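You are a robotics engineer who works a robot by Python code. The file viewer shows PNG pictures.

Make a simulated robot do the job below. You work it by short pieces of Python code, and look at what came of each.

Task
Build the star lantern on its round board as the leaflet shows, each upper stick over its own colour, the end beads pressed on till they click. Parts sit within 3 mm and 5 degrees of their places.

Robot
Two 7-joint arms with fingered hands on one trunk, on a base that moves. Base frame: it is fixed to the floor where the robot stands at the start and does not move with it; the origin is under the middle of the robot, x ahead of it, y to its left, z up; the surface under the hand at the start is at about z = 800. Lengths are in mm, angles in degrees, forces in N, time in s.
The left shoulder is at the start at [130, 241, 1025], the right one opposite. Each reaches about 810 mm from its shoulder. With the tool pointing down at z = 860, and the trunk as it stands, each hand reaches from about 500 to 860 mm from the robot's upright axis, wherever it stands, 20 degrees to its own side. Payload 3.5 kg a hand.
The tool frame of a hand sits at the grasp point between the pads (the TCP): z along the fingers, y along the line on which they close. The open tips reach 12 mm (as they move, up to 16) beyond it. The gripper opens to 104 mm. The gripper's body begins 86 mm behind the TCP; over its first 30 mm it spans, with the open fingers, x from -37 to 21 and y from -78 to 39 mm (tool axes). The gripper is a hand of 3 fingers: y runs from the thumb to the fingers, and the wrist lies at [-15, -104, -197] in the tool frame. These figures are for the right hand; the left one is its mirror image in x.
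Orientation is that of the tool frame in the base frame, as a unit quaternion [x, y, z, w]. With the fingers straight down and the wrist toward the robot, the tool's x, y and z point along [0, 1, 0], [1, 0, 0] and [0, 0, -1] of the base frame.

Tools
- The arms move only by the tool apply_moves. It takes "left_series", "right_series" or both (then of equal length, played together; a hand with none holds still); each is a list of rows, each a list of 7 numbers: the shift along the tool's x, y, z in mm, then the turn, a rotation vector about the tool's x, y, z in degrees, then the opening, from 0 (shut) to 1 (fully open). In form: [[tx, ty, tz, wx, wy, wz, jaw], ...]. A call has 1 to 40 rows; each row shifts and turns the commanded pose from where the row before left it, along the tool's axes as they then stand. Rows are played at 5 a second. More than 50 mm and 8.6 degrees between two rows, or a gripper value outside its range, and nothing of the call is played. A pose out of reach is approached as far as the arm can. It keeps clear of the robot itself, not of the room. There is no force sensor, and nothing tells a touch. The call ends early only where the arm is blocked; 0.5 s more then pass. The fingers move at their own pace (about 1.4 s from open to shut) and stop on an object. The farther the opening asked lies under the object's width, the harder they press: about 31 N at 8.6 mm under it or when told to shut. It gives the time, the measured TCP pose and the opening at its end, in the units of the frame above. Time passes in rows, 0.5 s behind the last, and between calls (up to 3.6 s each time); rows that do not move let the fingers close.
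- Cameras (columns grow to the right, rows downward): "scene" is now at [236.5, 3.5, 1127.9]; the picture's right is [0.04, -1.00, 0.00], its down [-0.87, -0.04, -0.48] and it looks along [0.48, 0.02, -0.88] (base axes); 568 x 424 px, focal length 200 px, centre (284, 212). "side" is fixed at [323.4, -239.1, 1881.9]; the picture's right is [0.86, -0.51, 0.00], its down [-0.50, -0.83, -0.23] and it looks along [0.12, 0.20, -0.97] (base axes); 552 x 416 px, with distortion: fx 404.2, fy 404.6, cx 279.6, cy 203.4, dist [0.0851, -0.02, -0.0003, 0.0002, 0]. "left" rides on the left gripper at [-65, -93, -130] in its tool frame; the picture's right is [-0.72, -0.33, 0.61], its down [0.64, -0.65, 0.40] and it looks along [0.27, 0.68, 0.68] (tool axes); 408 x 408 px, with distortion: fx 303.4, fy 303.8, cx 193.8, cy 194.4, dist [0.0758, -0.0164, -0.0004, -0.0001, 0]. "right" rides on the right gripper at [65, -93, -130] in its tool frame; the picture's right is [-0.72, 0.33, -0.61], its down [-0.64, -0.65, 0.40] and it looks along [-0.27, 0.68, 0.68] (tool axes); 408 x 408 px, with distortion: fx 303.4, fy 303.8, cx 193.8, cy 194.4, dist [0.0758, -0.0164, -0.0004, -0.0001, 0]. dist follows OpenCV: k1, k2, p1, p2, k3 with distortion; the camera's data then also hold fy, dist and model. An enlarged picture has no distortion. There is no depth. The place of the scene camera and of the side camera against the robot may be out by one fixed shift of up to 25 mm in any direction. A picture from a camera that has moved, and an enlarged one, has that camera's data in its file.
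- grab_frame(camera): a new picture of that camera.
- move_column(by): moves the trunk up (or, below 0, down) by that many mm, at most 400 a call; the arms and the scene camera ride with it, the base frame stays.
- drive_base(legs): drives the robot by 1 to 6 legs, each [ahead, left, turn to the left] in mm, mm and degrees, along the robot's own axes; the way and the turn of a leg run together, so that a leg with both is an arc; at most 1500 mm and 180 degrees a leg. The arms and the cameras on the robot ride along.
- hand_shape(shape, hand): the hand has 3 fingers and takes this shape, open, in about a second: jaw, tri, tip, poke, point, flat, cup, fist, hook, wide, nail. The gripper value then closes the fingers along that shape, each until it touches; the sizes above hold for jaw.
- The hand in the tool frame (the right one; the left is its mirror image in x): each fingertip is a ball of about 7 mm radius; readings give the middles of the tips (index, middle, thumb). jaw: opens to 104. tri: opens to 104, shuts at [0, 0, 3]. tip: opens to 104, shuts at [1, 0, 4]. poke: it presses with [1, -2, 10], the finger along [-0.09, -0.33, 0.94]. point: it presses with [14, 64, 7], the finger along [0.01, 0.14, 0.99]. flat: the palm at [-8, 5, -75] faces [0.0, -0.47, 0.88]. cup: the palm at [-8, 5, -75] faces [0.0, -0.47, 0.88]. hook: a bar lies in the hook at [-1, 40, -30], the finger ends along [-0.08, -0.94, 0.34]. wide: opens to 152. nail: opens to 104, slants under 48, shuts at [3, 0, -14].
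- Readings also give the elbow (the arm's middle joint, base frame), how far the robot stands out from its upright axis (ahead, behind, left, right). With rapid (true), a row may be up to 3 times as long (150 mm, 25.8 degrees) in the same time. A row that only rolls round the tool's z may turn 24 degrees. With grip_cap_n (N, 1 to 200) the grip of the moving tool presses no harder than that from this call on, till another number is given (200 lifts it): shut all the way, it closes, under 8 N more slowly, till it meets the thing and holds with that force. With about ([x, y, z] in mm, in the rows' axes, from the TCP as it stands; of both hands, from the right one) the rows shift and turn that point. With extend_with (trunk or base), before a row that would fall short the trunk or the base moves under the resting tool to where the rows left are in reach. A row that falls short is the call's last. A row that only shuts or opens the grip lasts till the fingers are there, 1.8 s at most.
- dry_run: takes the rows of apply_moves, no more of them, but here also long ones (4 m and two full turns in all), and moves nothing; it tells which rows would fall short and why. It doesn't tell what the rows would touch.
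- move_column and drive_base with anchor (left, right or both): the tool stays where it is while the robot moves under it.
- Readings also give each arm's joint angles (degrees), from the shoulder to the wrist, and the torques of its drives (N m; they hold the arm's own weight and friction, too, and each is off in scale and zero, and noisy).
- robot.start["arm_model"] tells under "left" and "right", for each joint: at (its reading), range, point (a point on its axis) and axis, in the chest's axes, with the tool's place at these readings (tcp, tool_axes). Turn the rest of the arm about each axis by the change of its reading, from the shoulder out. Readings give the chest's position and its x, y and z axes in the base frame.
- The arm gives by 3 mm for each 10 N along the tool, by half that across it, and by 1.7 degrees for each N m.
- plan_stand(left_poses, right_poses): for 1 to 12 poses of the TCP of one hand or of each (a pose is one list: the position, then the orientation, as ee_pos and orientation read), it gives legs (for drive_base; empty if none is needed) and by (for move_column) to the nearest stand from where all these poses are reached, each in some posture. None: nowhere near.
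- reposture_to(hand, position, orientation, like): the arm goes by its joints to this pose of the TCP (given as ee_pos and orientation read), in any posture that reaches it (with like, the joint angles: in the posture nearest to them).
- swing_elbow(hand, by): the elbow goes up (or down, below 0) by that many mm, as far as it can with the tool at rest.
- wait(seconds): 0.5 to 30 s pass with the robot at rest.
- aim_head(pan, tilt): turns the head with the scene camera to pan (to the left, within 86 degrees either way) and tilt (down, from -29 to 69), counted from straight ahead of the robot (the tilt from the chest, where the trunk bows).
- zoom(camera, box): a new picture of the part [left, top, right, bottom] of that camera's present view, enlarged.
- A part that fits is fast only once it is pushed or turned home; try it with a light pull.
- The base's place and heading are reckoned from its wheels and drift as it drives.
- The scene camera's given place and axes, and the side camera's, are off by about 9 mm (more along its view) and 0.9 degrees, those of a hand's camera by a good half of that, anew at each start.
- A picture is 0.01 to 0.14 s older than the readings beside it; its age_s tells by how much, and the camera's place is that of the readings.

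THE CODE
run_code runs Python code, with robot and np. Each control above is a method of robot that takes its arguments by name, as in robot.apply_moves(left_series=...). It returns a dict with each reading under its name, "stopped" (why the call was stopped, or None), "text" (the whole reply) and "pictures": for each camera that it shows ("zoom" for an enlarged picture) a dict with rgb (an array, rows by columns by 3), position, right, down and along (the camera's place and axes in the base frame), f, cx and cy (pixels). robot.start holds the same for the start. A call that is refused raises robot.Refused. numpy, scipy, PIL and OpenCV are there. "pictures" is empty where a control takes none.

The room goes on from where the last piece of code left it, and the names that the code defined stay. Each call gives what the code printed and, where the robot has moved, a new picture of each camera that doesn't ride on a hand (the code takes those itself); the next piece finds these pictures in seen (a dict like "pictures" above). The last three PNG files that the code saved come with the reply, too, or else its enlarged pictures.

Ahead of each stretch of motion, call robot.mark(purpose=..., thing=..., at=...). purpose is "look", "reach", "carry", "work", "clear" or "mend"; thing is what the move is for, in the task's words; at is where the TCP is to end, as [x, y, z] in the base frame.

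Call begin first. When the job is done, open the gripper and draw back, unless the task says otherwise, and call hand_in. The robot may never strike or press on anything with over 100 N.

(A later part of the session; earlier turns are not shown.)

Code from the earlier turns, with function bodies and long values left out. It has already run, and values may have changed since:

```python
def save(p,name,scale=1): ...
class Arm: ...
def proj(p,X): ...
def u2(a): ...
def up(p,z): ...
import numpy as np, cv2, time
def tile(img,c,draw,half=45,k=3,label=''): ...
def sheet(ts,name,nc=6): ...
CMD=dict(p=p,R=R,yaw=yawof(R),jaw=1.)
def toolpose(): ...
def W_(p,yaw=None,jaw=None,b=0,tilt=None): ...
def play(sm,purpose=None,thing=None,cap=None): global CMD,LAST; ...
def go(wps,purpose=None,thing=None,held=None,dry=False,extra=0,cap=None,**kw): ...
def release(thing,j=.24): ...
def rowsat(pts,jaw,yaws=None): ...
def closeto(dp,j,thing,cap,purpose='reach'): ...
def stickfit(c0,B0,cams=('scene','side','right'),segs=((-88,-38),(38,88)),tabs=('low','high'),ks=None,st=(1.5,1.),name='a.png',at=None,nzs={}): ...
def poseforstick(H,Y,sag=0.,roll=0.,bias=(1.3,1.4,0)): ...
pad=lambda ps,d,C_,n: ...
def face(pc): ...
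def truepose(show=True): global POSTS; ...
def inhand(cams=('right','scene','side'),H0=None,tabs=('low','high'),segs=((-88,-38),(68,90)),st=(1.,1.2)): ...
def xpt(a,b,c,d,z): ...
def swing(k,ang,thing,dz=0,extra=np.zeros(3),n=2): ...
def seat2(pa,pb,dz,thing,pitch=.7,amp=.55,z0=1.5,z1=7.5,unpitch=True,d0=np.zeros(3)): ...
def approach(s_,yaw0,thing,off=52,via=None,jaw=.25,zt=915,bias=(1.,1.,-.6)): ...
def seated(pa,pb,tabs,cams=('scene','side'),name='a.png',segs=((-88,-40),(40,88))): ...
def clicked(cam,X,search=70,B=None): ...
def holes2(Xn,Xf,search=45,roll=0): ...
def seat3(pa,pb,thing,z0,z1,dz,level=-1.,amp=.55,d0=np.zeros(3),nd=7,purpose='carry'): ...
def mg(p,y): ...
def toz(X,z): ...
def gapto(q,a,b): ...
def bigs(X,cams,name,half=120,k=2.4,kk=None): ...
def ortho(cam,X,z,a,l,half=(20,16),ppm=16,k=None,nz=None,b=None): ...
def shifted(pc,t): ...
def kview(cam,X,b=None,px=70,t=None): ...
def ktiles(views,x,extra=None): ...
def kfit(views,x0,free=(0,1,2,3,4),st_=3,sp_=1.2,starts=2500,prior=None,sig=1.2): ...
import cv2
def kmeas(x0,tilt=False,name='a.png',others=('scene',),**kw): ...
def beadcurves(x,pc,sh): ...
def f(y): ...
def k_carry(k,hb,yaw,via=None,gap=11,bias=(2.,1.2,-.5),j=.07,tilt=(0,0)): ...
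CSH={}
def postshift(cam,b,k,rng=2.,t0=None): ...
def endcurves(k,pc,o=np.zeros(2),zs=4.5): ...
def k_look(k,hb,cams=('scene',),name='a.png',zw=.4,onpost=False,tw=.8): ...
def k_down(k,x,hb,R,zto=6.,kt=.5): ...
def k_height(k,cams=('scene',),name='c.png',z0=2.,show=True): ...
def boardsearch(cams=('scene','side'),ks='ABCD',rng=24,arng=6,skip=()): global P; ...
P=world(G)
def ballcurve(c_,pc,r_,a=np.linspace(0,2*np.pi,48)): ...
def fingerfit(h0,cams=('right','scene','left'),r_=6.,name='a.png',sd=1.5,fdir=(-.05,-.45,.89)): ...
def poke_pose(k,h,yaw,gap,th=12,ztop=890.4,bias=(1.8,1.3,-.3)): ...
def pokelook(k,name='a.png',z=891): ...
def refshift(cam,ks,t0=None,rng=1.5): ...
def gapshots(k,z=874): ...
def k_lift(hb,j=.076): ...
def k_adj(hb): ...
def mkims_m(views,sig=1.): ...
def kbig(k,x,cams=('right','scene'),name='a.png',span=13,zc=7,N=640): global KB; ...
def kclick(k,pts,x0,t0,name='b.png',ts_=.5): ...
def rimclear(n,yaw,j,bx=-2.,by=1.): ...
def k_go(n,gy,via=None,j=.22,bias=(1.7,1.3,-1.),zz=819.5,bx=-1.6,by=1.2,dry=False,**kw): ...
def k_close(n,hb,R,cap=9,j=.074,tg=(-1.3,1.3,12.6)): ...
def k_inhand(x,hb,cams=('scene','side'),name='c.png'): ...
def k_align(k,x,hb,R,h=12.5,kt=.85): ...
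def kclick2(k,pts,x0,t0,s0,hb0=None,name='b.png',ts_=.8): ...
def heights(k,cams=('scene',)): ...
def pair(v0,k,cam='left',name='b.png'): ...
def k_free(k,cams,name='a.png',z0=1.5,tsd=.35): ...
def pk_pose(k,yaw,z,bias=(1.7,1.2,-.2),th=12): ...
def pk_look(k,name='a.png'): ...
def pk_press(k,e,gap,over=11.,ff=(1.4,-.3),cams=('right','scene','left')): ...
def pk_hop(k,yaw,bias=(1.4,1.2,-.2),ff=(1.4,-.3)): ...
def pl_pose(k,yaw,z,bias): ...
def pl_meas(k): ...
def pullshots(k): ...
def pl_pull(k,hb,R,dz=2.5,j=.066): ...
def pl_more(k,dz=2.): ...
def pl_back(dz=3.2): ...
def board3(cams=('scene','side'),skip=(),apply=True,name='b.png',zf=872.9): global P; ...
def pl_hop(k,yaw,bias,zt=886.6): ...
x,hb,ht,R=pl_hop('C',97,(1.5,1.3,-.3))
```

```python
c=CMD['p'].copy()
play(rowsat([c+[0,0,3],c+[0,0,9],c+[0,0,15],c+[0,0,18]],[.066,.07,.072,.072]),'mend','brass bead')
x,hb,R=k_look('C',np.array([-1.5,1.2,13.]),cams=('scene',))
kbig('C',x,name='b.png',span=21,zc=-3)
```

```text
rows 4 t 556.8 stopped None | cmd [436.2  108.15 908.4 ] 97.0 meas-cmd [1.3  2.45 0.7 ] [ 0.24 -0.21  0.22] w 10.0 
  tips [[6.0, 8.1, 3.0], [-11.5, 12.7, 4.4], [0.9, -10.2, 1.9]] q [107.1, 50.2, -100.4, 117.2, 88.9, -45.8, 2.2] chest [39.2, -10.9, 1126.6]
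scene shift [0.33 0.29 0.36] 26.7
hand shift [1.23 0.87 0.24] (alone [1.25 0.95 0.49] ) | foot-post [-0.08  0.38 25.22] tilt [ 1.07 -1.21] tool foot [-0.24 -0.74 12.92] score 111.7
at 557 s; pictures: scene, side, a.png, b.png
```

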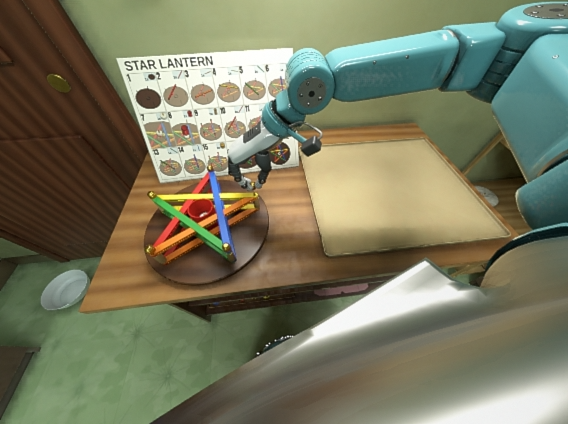

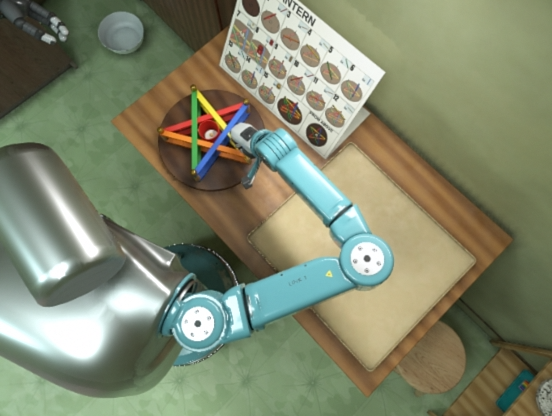

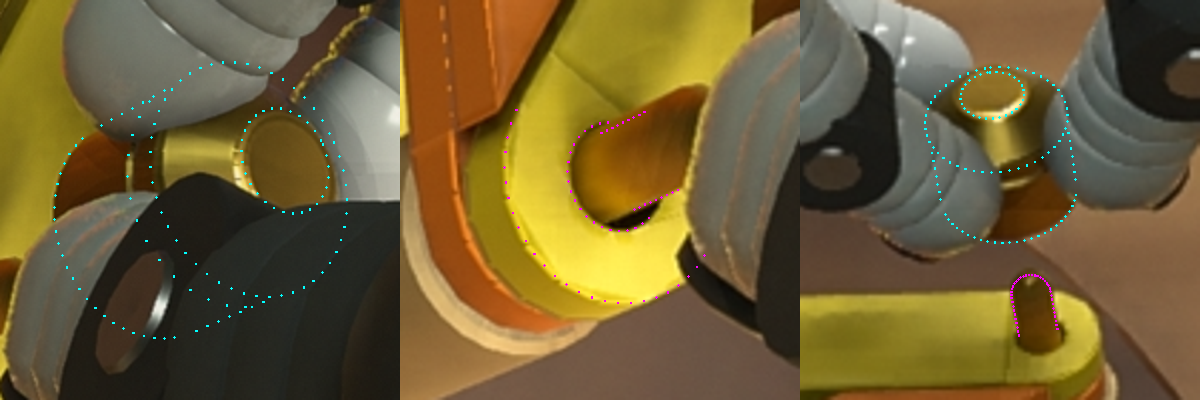

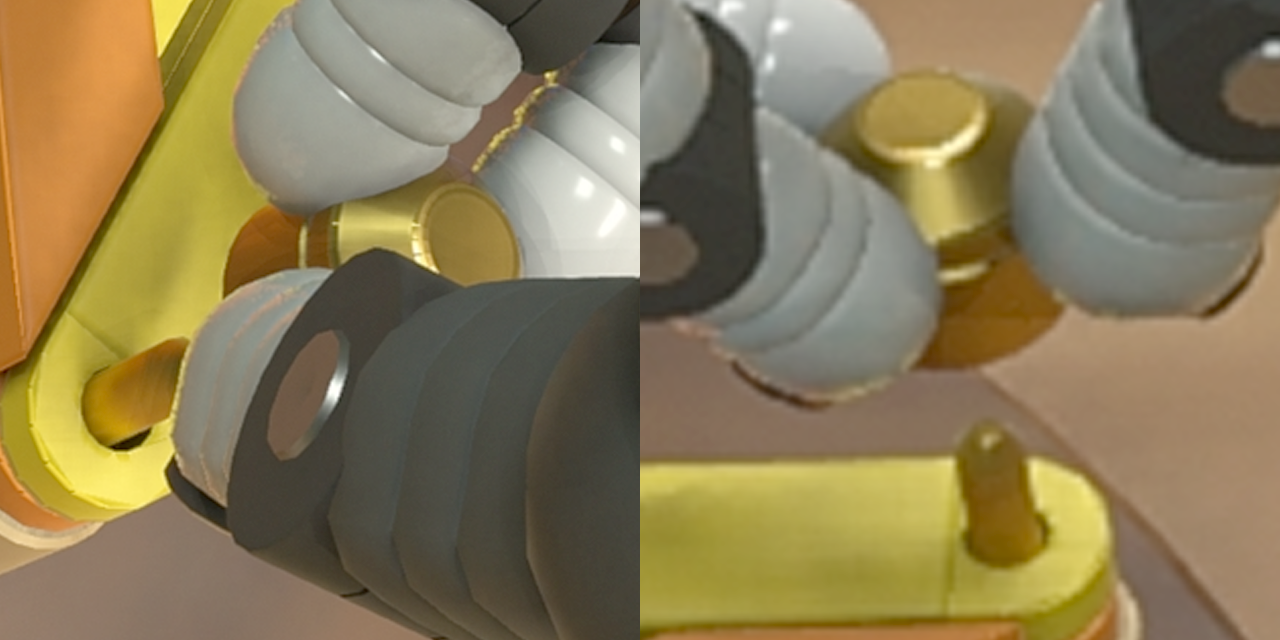

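```python
k_down('C',x,hb,R,zto=5.,kt=.0)
y,_=k_height('C',cams=('scene',))
kbig('C',np.r_[P['Ct'][:2],876,0,0],name='b.png',span=17,zc=5)
```

```text
corr [ 0.1 -0.4  0. ] [-0.  0.]
rows 6 t 558.4 stopped None | cmd [436.28 107.77 888.18] 97.0 meas-cmd [1.42 0.43 0.22] [ 0.24 -0.21  0.22] w 9.9 
  tips [[6.0, 8.1, 3.0], [-11.5, 12.7, 4.4], [1.1, -10.8, 1.8]] q [104.6, 49.9, -101.3, 116.9, 85.9, -43.9, 2.5] chest [39.2, -11.0, 1126.6]
C foot above stick [ 2.48  0.02 -0.09 -0.33  0.89] score 40.9
at 558 s; pictures: scene, side, c.png, b.png
```

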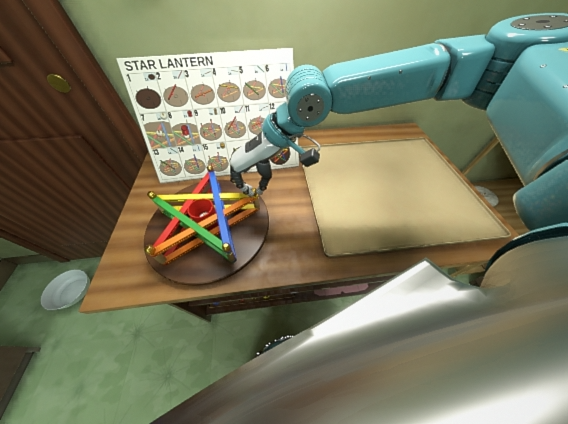

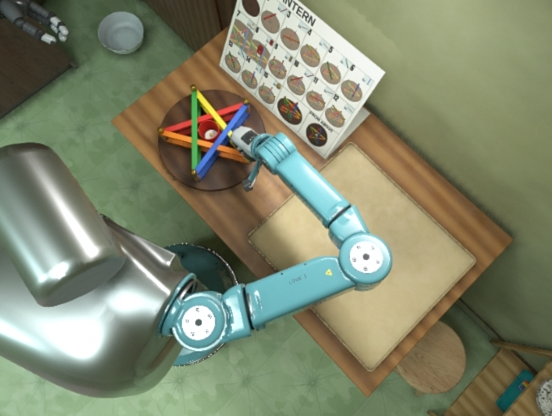

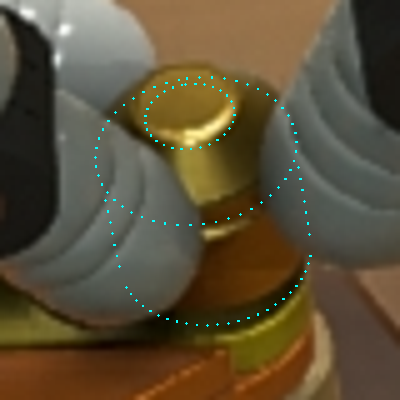

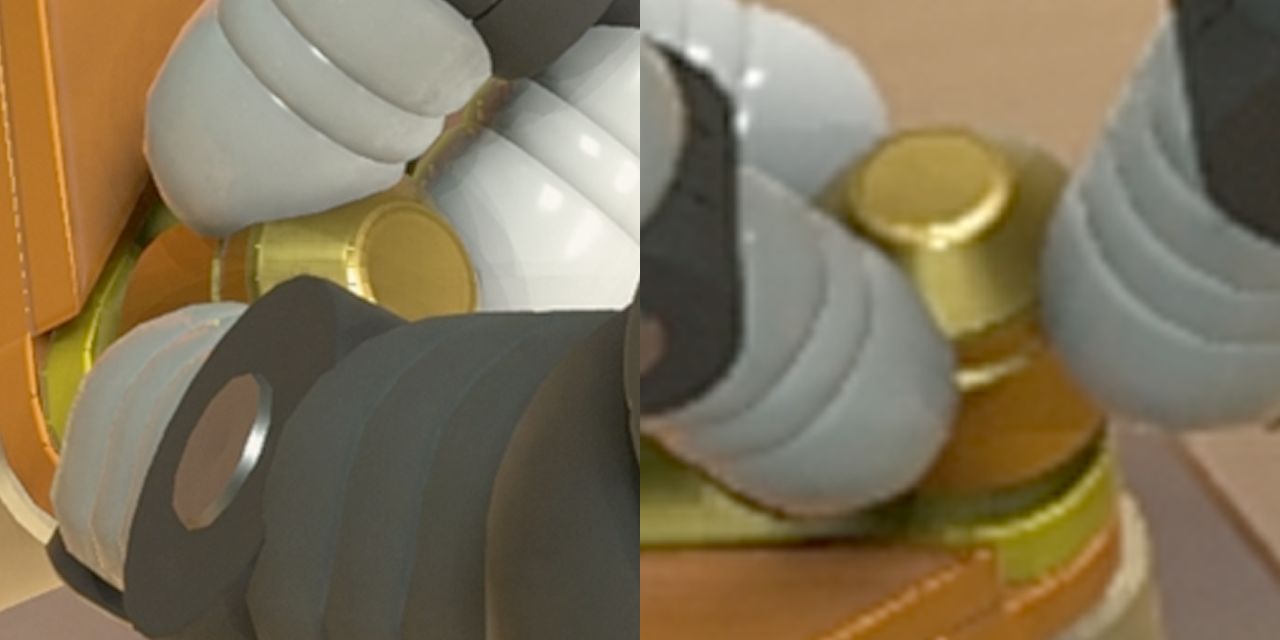

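```python
release('brass bead',.2)
c=CMD['p'].copy()
go([W_(c+[0,0,24])],'clear','brass bead')
robot.mark(purpose='reach',thing='brass bead',at=up(P['Ct'],905).tolist())
LAST=robot.hand_shape(shape='poke',hand='right');CMD['jaw']=1.
T,t=pk_pose('C',100,905.,bias=(2.6,1.3,0));go([W_(T,100,1.,tilt=t)],'reach','brass bead',vend=5,cap=200)
e,gap=pk_look('C')
w,ts=k_free('C',('right','scene','left'),z0=3.2);sheet(ts,'b.png',3)
```

```text
rows 1 t 559.8 stopped None | cmd [436.28 107.77 888.18] 97.0 meas-cmd [1.62 0.43 0.22] [ 0.24 -0.21  0.22] w 21.8 
  tips [[5.4, 16.4, 3.0], [-11.2, 16.1, 4.4], [0.1, -18.1, 2.9]] q [104.6, 50.0, -101.3, 116.9, 85.9, -43.9, 2.6] chest [39.3, -11.0, 1126.6]
rows 3 t 560.8 stopped None | cmd [436.28 107.77 912.18] 97.0 meas-cmd [ 1.32  0.13 -0.18] [ 0.24 -0.21  0.22] w 22.4 
  tips [[5.4, 16.4, 3.0], [-11.3, 18.2, 3.5], [0.1, -18.1, 2.9]] q [106.9, 50.4, -99.2, 117.4, 89.2, -46.7, 2.1] chest [39.3, -11.0, 1126.6]
rows 6 t 563.9 stopped None | cmd [439.69 105.93 905.  ] 100.0 meas-cmd [ 1.91 -1.13  1.  ] [ 0.33 -0.09 -0.1 ] w 0.0 
  tips [[1.8, -1.3, 3.5], [-8.0, -4.2, -47.0], [6.0, -2.4, -40.6]] q [99.4, 57.9, -96.9, 118.8, 93.5, -34.3, -11.6] chest [39.2, -11.1, 1126.6]
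bead seen at [0.08 0.61 3.48] 45.7 trim [0.77 3.04 0.  ] gap 5.3 tips [1.8, -1.3, 3.5]
C height 3.53 tilt [ 1.36 -0.15] cam shifts [ 0.03  0.38  0.35 -0.14 -0.17 -0.2  -0.76 -0.35 -0.2 ]
at 564 s; pictures: scene, side, a.png, b.png
```

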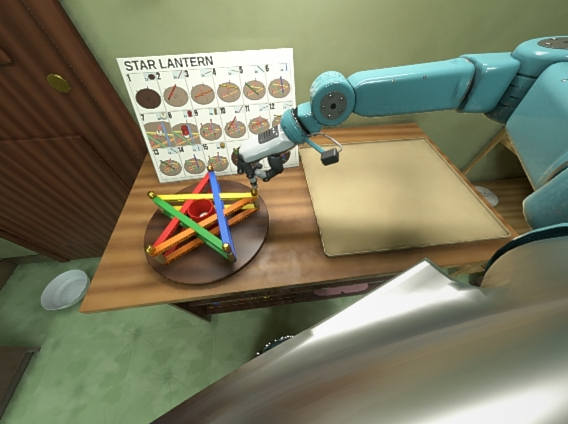

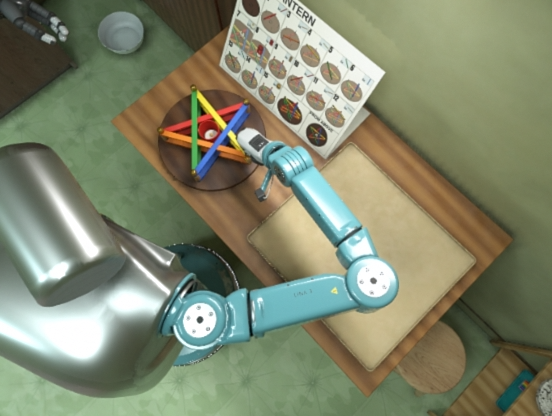

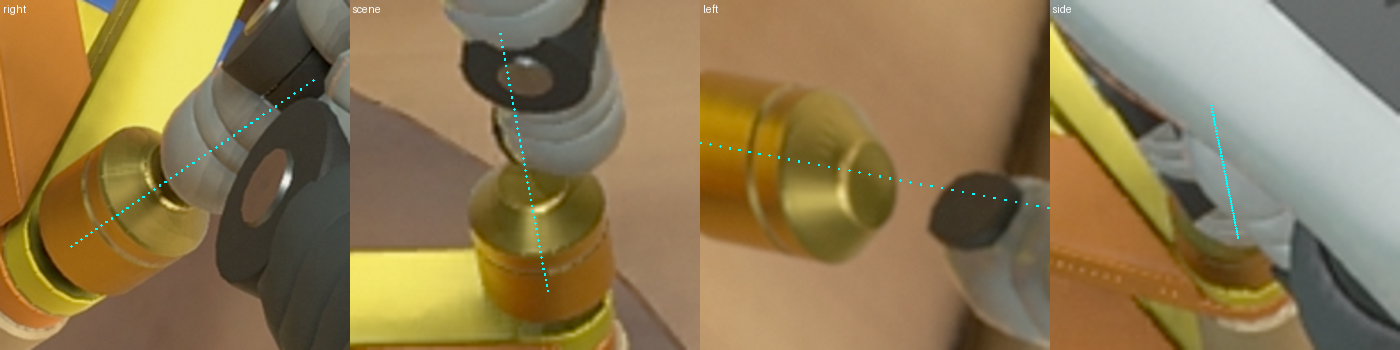

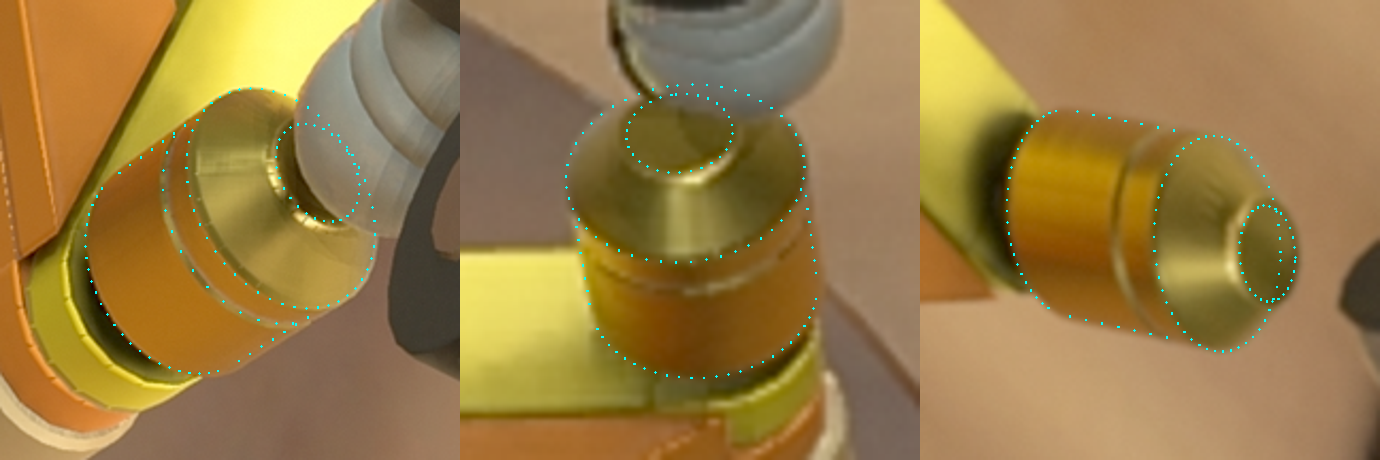

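```python
c=CMD['p']+[.4,2.0,0];m0=toolpose()[0]-CMD['p']
play(rowsat([c-[0,0,1.8],c-[0,0,5],c+[.5,-.2,-8.6]],1.),'work','brass bead',cap=200)
print('force ~',round((toolpose()[0]-CMD['p']-m0)[2]/.3))
w,ts=k_free('C',('right','scene','left'),z0=3.2);sheet(ts,'b.png',3)
```

```text
rows 3 t 564.8 stopped None | cmd [440.59 107.73 896.4 ] 100.0 meas-cmd [2.11 1.57 2.9 ] [ 0.22 -0.1  -0.09] w 0.0 
  tips [[1.8, -1.3, 3.5], [-8.0, -4.2, -47.0], [6.0, -2.4, -40.6]] q [98.4, 57.3, -97.0, 118.0, 93.0, -33.5, -11.9] chest [38.8, -11.1, 1126.7]
force ~ 6
C height 2.55 tilt [1.07 0.22] cam shifts [-0.76 -0.73 -0.29  0.21 -0.29  0.1  -0.51 -0.59  0.23]
at 565 s; pictures: scene, side, b.png
```

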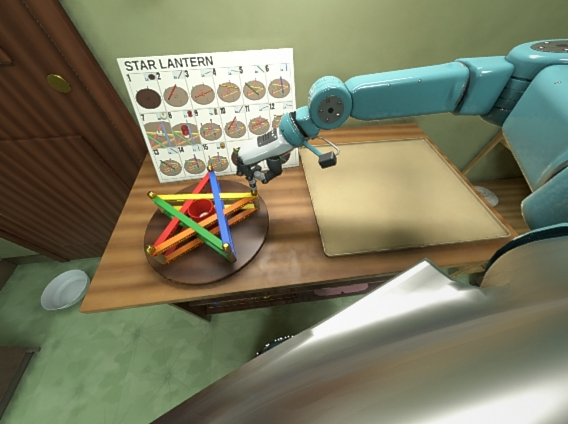

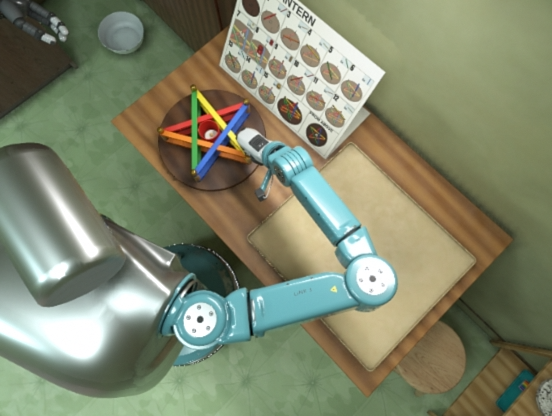

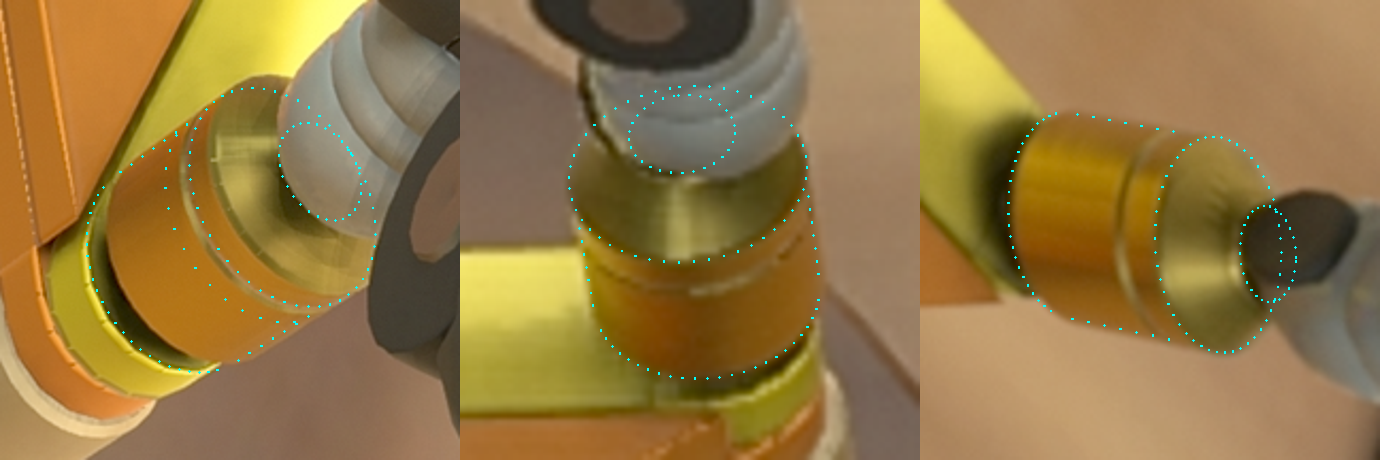

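```python
c=CMD['p'].copy();d=np.array([1.2,-.9,-7.6])
play(rowsat([c+d*[.45,.55,.35],c+d*[.8,.85,.72],c+d],1.),'work','brass bead')
print('force ~',round((toolpose()[0]-CMD['p']-m0)[2]/.3))
w,ts=k_free('C',('right','scene','left'),z0=1.5);sheet(ts,'b.png',3)
```

```text
rows 3 t 565.7 stopped None | cmd [441.79 106.83 888.8 ] 100.0 meas-cmd [-0.99  2.97  8.1 ] [ 0.92 -0.15 -0.1 ] w 0.0 
  tips [[2.4, 0.9, 2.6], [-8.0, -4.2, -47.0], [6.0, -2.4, -40.6]] q [97.7, 57.4, -96.9, 117.7, 93.2, -32.9, -12.9] chest [37.1, -10.8, 1127.2]
force ~ 24
C height 0.66 tilt [-8.04  0.48] cam shifts [ 0.39 -0.88 -0.56  0.24 -0.54  0.15  0.31 -0.06  0.32]
at 566 s; pictures: scene, side, b.png
```

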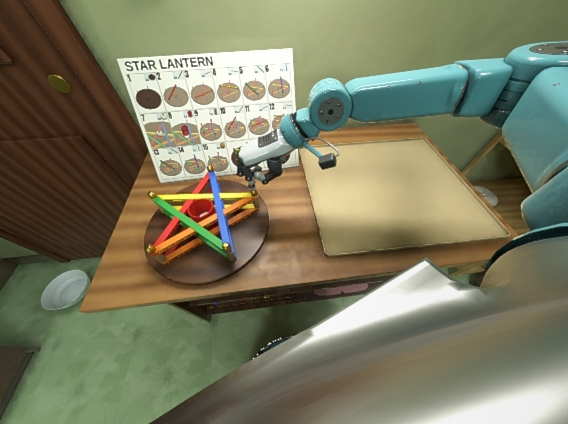

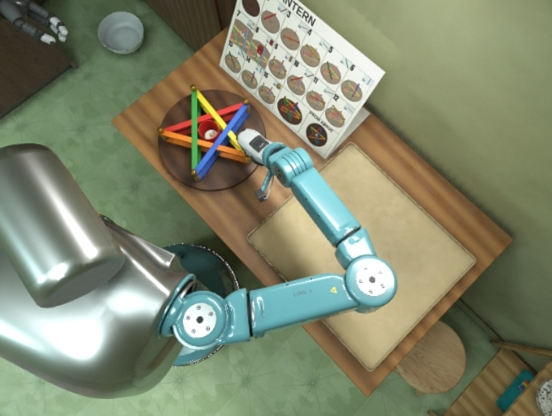

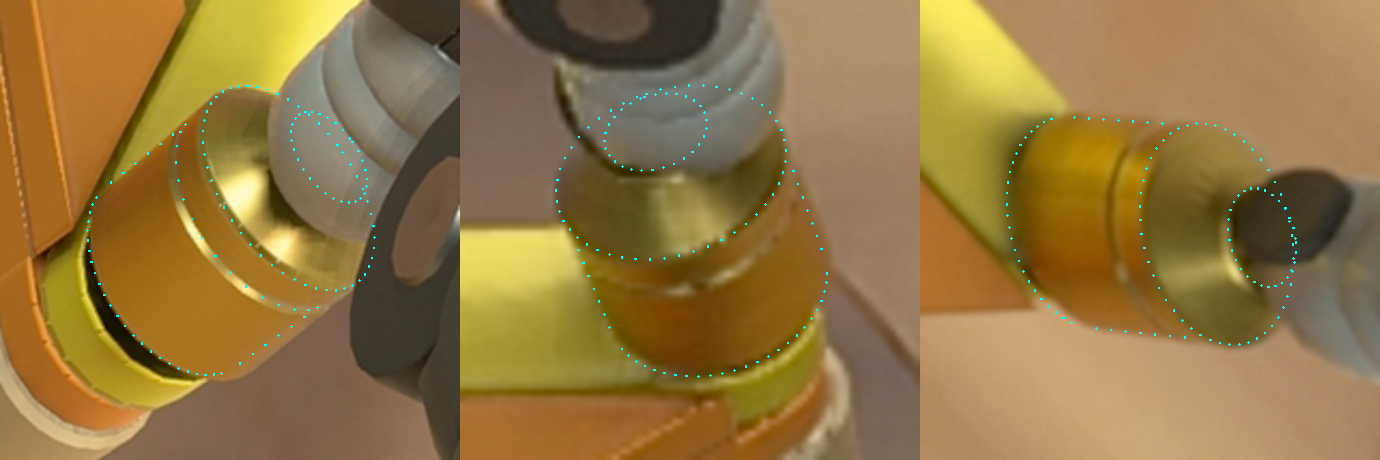

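```python
c=CMD['p'].copy();d=np.array([.3,-4.,-.6])
play(rowsat([c+d*f_ for f_ in (.25,.5,.75,1.)],1.),'work','brass bead')
print('force ~',round((toolpose()[0]-CMD['p']-m0)[2]/.3))
w,ts=k_free('C',('right','scene','left'),z0=1.2);sheet(ts,'b.png',3)
```

```text
rows 4 t 567.0 stopped None | cmd [442.09 102.83 888.2 ] 100.0 meas-cmd [0.21 2.57 9.3 ] [ 1.14 -0.02 -0.09] w 0.0 
  tips [[2.5, 3.6, 3.8], [-8.0, -4.2, -47.0], [6.0, -2.4, -40.6]] q [97.5, 58.1, -96.7, 118.1, 93.7, -32.7, -13.7] chest [37.0, -10.6, 1127.1]
force ~ 28
C height 0.59 tilt [-7.9   0.43] cam shifts [-0.83 -0.76 -0.86  0.33 -0.44  0.14  0.27 -0.01  0.38]
at 567 s; pictures: scene, side, b.png
```

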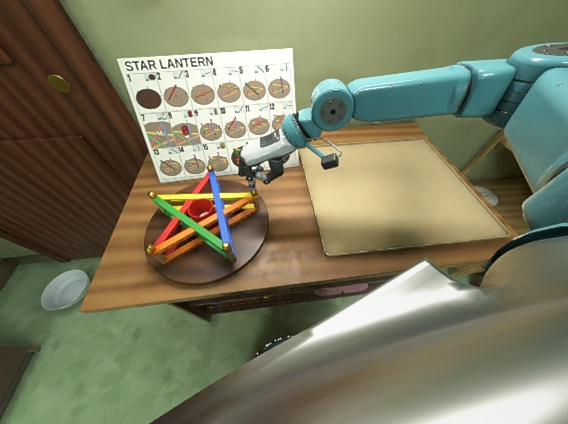

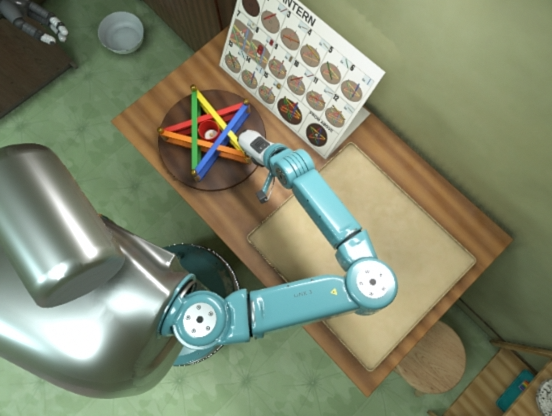

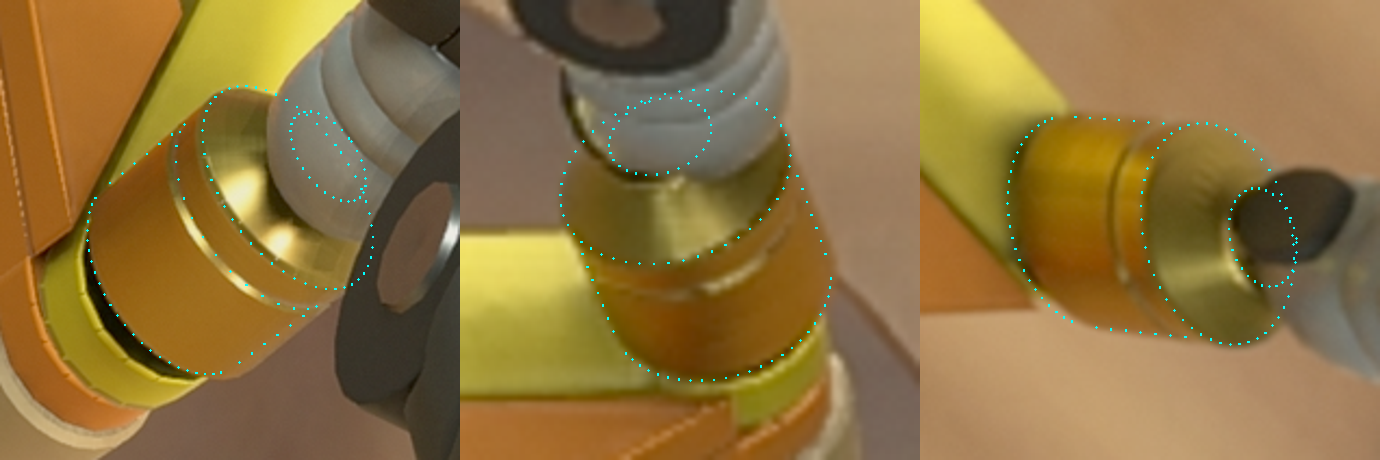

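```python
c=CMD['p'].copy();T=pl_pose('C',105,909,(1.5,1.,-.2))
go([W_(c+[-1.2,4,11],b=2),W_(c+[-1.2,4,16],b=3),W_(T,105,1.,tilt=[0,0])],'clear','brass bead')
w,ts=k_free('C',('right','scene','left'),z0=1.2);sheet(ts,'b.png',3)
robot.mark(purpose='reach',thing='brass bead',at=up(P['Ct'],886).tolist())
LAST=robot.hand_shape(shape='jaw',hand='right');CMD['jaw']=1.
c=CMD['p'].copy();zt=886.5
play(rowsat([c-[0,0,(c[2]-zt)*f_] for f_ in (.05,.15,.32,.55,.78,.93,1.)],[.86,.72,.58,.44,.31,.21,.21]),'reach','brass bead',cap=9)
x,hb,ht,R=pl_meas('C')
```

```text
rows 5 t 568.4 stopped None | cmd [436.35 108.25 909.2 ] 105.0 meas-cmd [1.05 0.05 1.4 ] [ 0.24 -0.08  0.06] w 0.0 
  tips [[3.0, 0.0, 3.3], [-8.0, -4.2, -47.0], [6.0, -2.4, -40.6]] q [105.7, 49.4, -98.1, 113.7, 97.5, -47.7, -12.0] chest [39.6, -10.8, 1127.1]
C height 1.15 tilt [ 0.96 -0.21] cam shifts [ 0.24 -0.95 -0.15 -0.   -0.15 -0.17 -0.68 -0.77  0.31]
rows 7 t 571.5 stopped None | cmd [436.35 108.25 886.5 ] 105.0 meas-cmd [1.35 0.95 0.7 ] [ 0.24 -0.08  0.06] w 22.7 
  tips [[5.7, 17.7, 3.9], [-10.7, 18.0, 4.2], [0.1, -18.3, 3.0]] q [102.9, 49.1, -99.2, 113.3, 94.8, -45.5, -12.2] chest [39.6, -10.8, 1127.2]
bead [438.11 108.26 873.3    0.     0.  ] score 49.7 tool foot [-0.11 -1.06 13.89] top [-0.15 -1.   -2.01]
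at 571 s; pictures: scene, side, b.png, a.png
```

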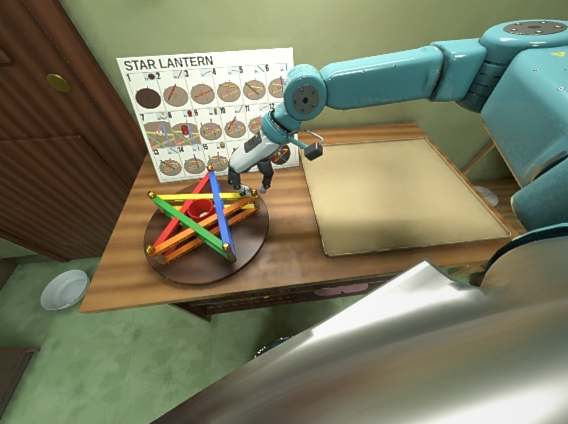

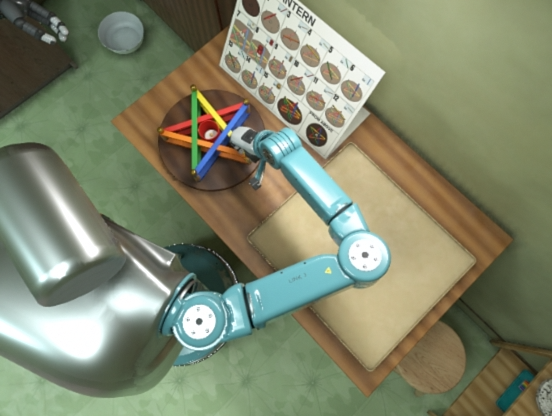

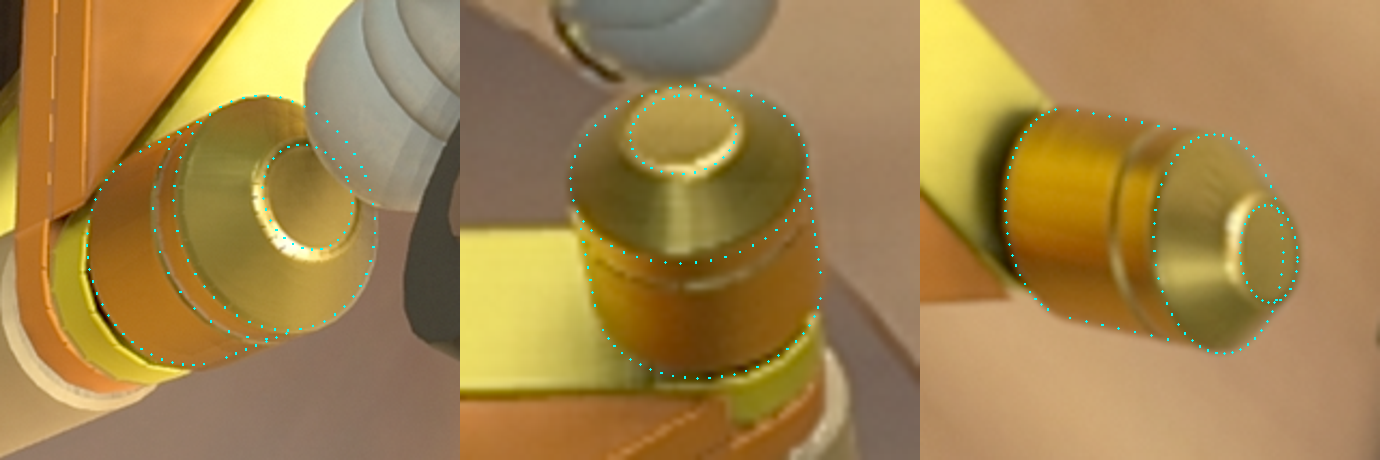

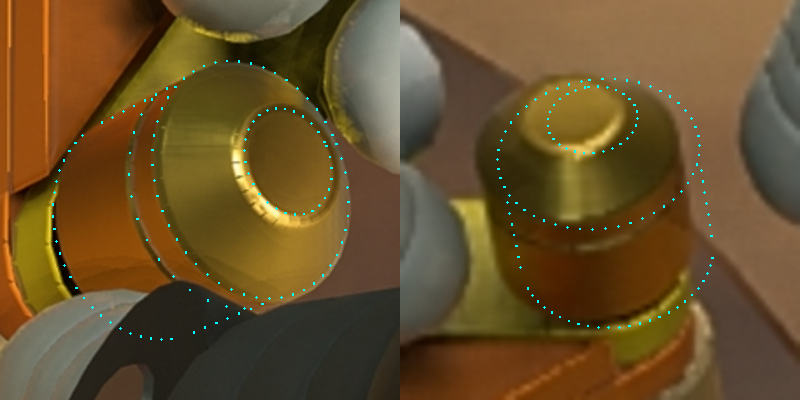

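```python
pl_pull('C',np.array([-.3,-.7,13.7]),R,dz=3.5,j=.068)
```

```text
shift [-0.8 -1.8 -0.8]
rows 3 t 573.3 stopped None | cmd [435.58 106.49 885.69] 105.0 meas-cmd [ 1.82  1.11 -0.29] [ 0.24 -0.08  0.06] w 12.9 
  tips [[6.7, 12.6, 3.1], [-11.2, 13.0, 4.4], [0.1, -10.4, 2.2]] q [102.7, 49.5, -99.3, 113.7, 94.4, -45.3, -12.1] chest [39.7, -10.7, 1127.1]
C foot above stick [ 1.83 -0.01  0.01 -0.92  1.01] score 50.0
rows 2 t 574.2 stopped None | cmd [435.58 106.49 889.19] 105.0 meas-cmd [ 1.32  1.81 -1.39] [ 0.24 -0.08  0.06] w 11.5 
  tips [[5.6, 12.2, 2.4], [-11.2, 13.0, 4.4], [1.8, -11.1, 2.0]] q [102.9, 49.5, -99.0, 113.8, 94.7, -45.7, -12.0] chest [39.8, -10.6, 1127.1]
C foot above stick [ 2.06 -0.01  0.05  0.3  -0.37] score 48.4
hand rose 2.4 bead rose 0.2
at 574 s; pictures: scene, side, a.png
```

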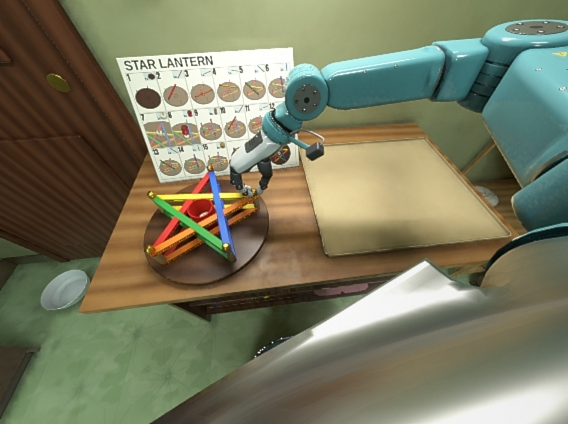

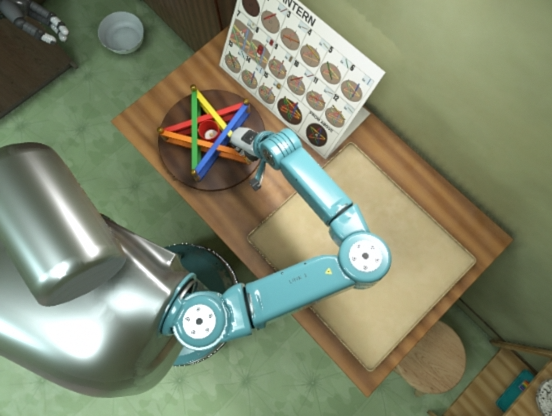

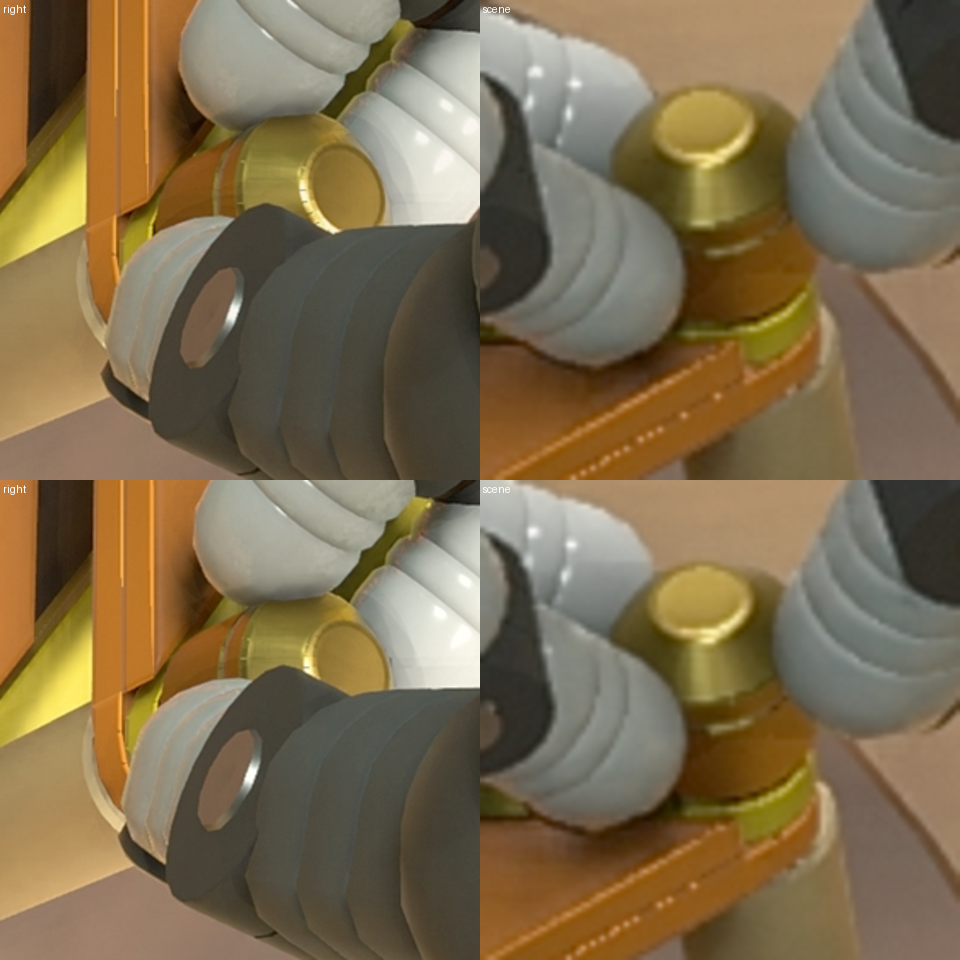

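```python
def tug(k,dz=4.,j=.058,amp=.5):
    t1=pullshots(k);z1=toolpose()[0][2];h1=k_height(k,show=False)[0][0];r1=rimshot(k)
    c=CMD['p'].copy();xv=u2(CMD['yaw']+90);yv=u2(CMD['yaw'])
    pts=[c+[0,0,dz*.45],c+[0,0,dz*.7]+amp*xv,c+[0,0,dz*.85]+amp*yv,c+[0,0,dz*.95]-amp*xv,c+[0,0,dz]-amp*yv,c+[0,0,dz]]
    play(rowsat(pts,j),'work','brass bead');t2=pullshots(k);h2=k_height(k,show=False)[0][0];r2=rimshot(k)
    print('hand rose',round(toolpose()[0][2]-z1,1),'bead rose',round(h2-h1,1));sheet(t1+t2,'a.png',2);save(np.hstack([r1,r2]),'b.png')
def rimshot(k):
    X_=up(P[k+'t'],845);z_,pc=kview('left',X_,px=22,t=CSH['left']);hf=int(pc['f']*55/np.linalg.norm(np.array(pc['position'])-X_))
    return cv2.resize(tile((255*(z_['rgb']/255.)**.7).astype(np.uint8),proj(pc,X_)[0],[],half=hf,k=300/hf),(600,600))
c=CMD['p'].copy();g=c-[0,0,3.9]
play(rowsat([c,c-[0,0,2],g],[.15,.15,.15]),'work','brass bead')
x,hb,ht,R=pl_meas('C')
```

```text
rows 3 t 575.2 stopped None | cmd [435.58 106.49 885.29] 105.0 meas-cmd [-0.18  0.31  0.01] [ 0.37 -0.18  0.06] w 15.8 
  tips [[6.4, 14.5, 3.5], [-11.9, 15.2, 4.1], [0.1, -13.0, 2.0]] q [102.6, 49.6, -99.1, 113.8, 94.4, -45.4, -12.1] chest [39.6, -10.8, 1127.2]
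bead [438.98 110.11 873.3    0.     0.  ] score 39.1 tool foot [-4.26  2.2  12.04] top [-4.34  2.29 -3.86]
at 575 s; pictures: scene, side, a.png
```

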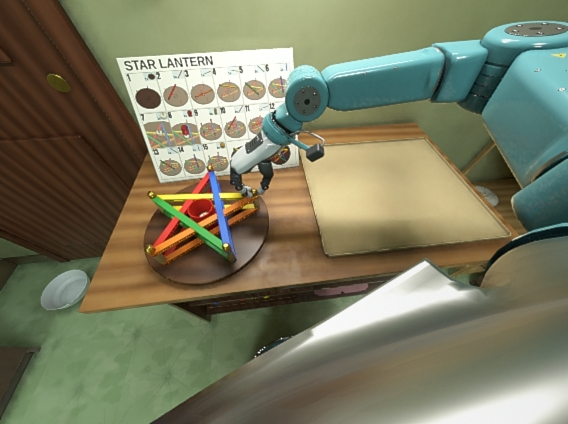

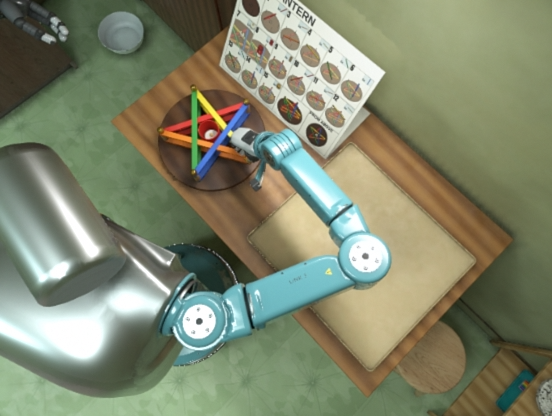

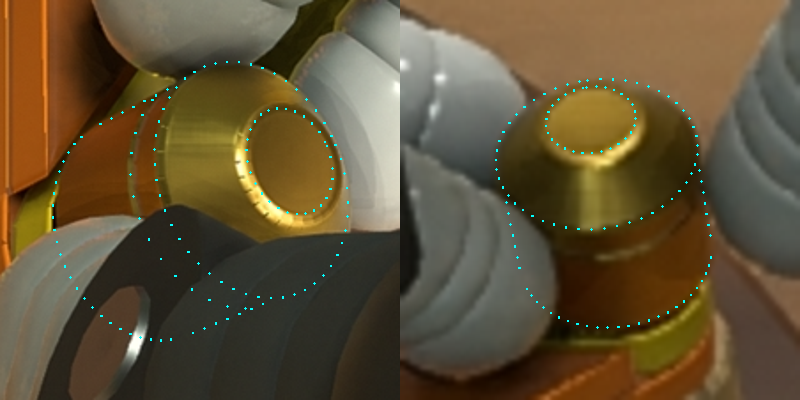

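```python
d=R@(hb-np.array([-1.9,1.,12.4]));print(d)
closeto(d,.058,'brass bead',12,purpose='work')
tug('C')
```

```text
[2.  1.8 0.4]
rows 3 t 576.3 stopped None | cmd [437.55 108.27 885.67] 105.0 meas-cmd [ 0.95  1.13 -0.27] [ 0.24 -0.08  0.06] w 12.2 
  tips [[6.1, 13.0, 3.9], [-11.1, 10.7, 3.5], [1.4, -11.7, 1.9]] q [102.5, 49.2, -98.9, 113.1, 94.8, -45.6, -12.5] chest [39.7, -10.9, 1127.1]
C foot above stick [ 2.04  0.01 -0.05  0.59  0.44] score 48.4
rows 6 t 577.8 stopped None | cmd [437.55 108.27 889.67] 105.0 meas-cmd [ 2.05  1.13 -1.47] [ 0.26 -0.2   0.06] w 9.8 
  tips [[6.1, 13.0, 3.9], [-11.4, 11.4, 3.7], [0.5, -10.5, 2.2]] q [104.3, 49.2, -100.5, 113.3, 95.7, -44.9, -12.5] chest [39.6, -10.1, 1123.8]
C foot above stick [ 4.8  -0.04  0.11 -0.11 -0.23] score 46.4
hand rose 2.8 bead rose 2.8
at 578 s; pictures: scene, side, a.png, b.png
```

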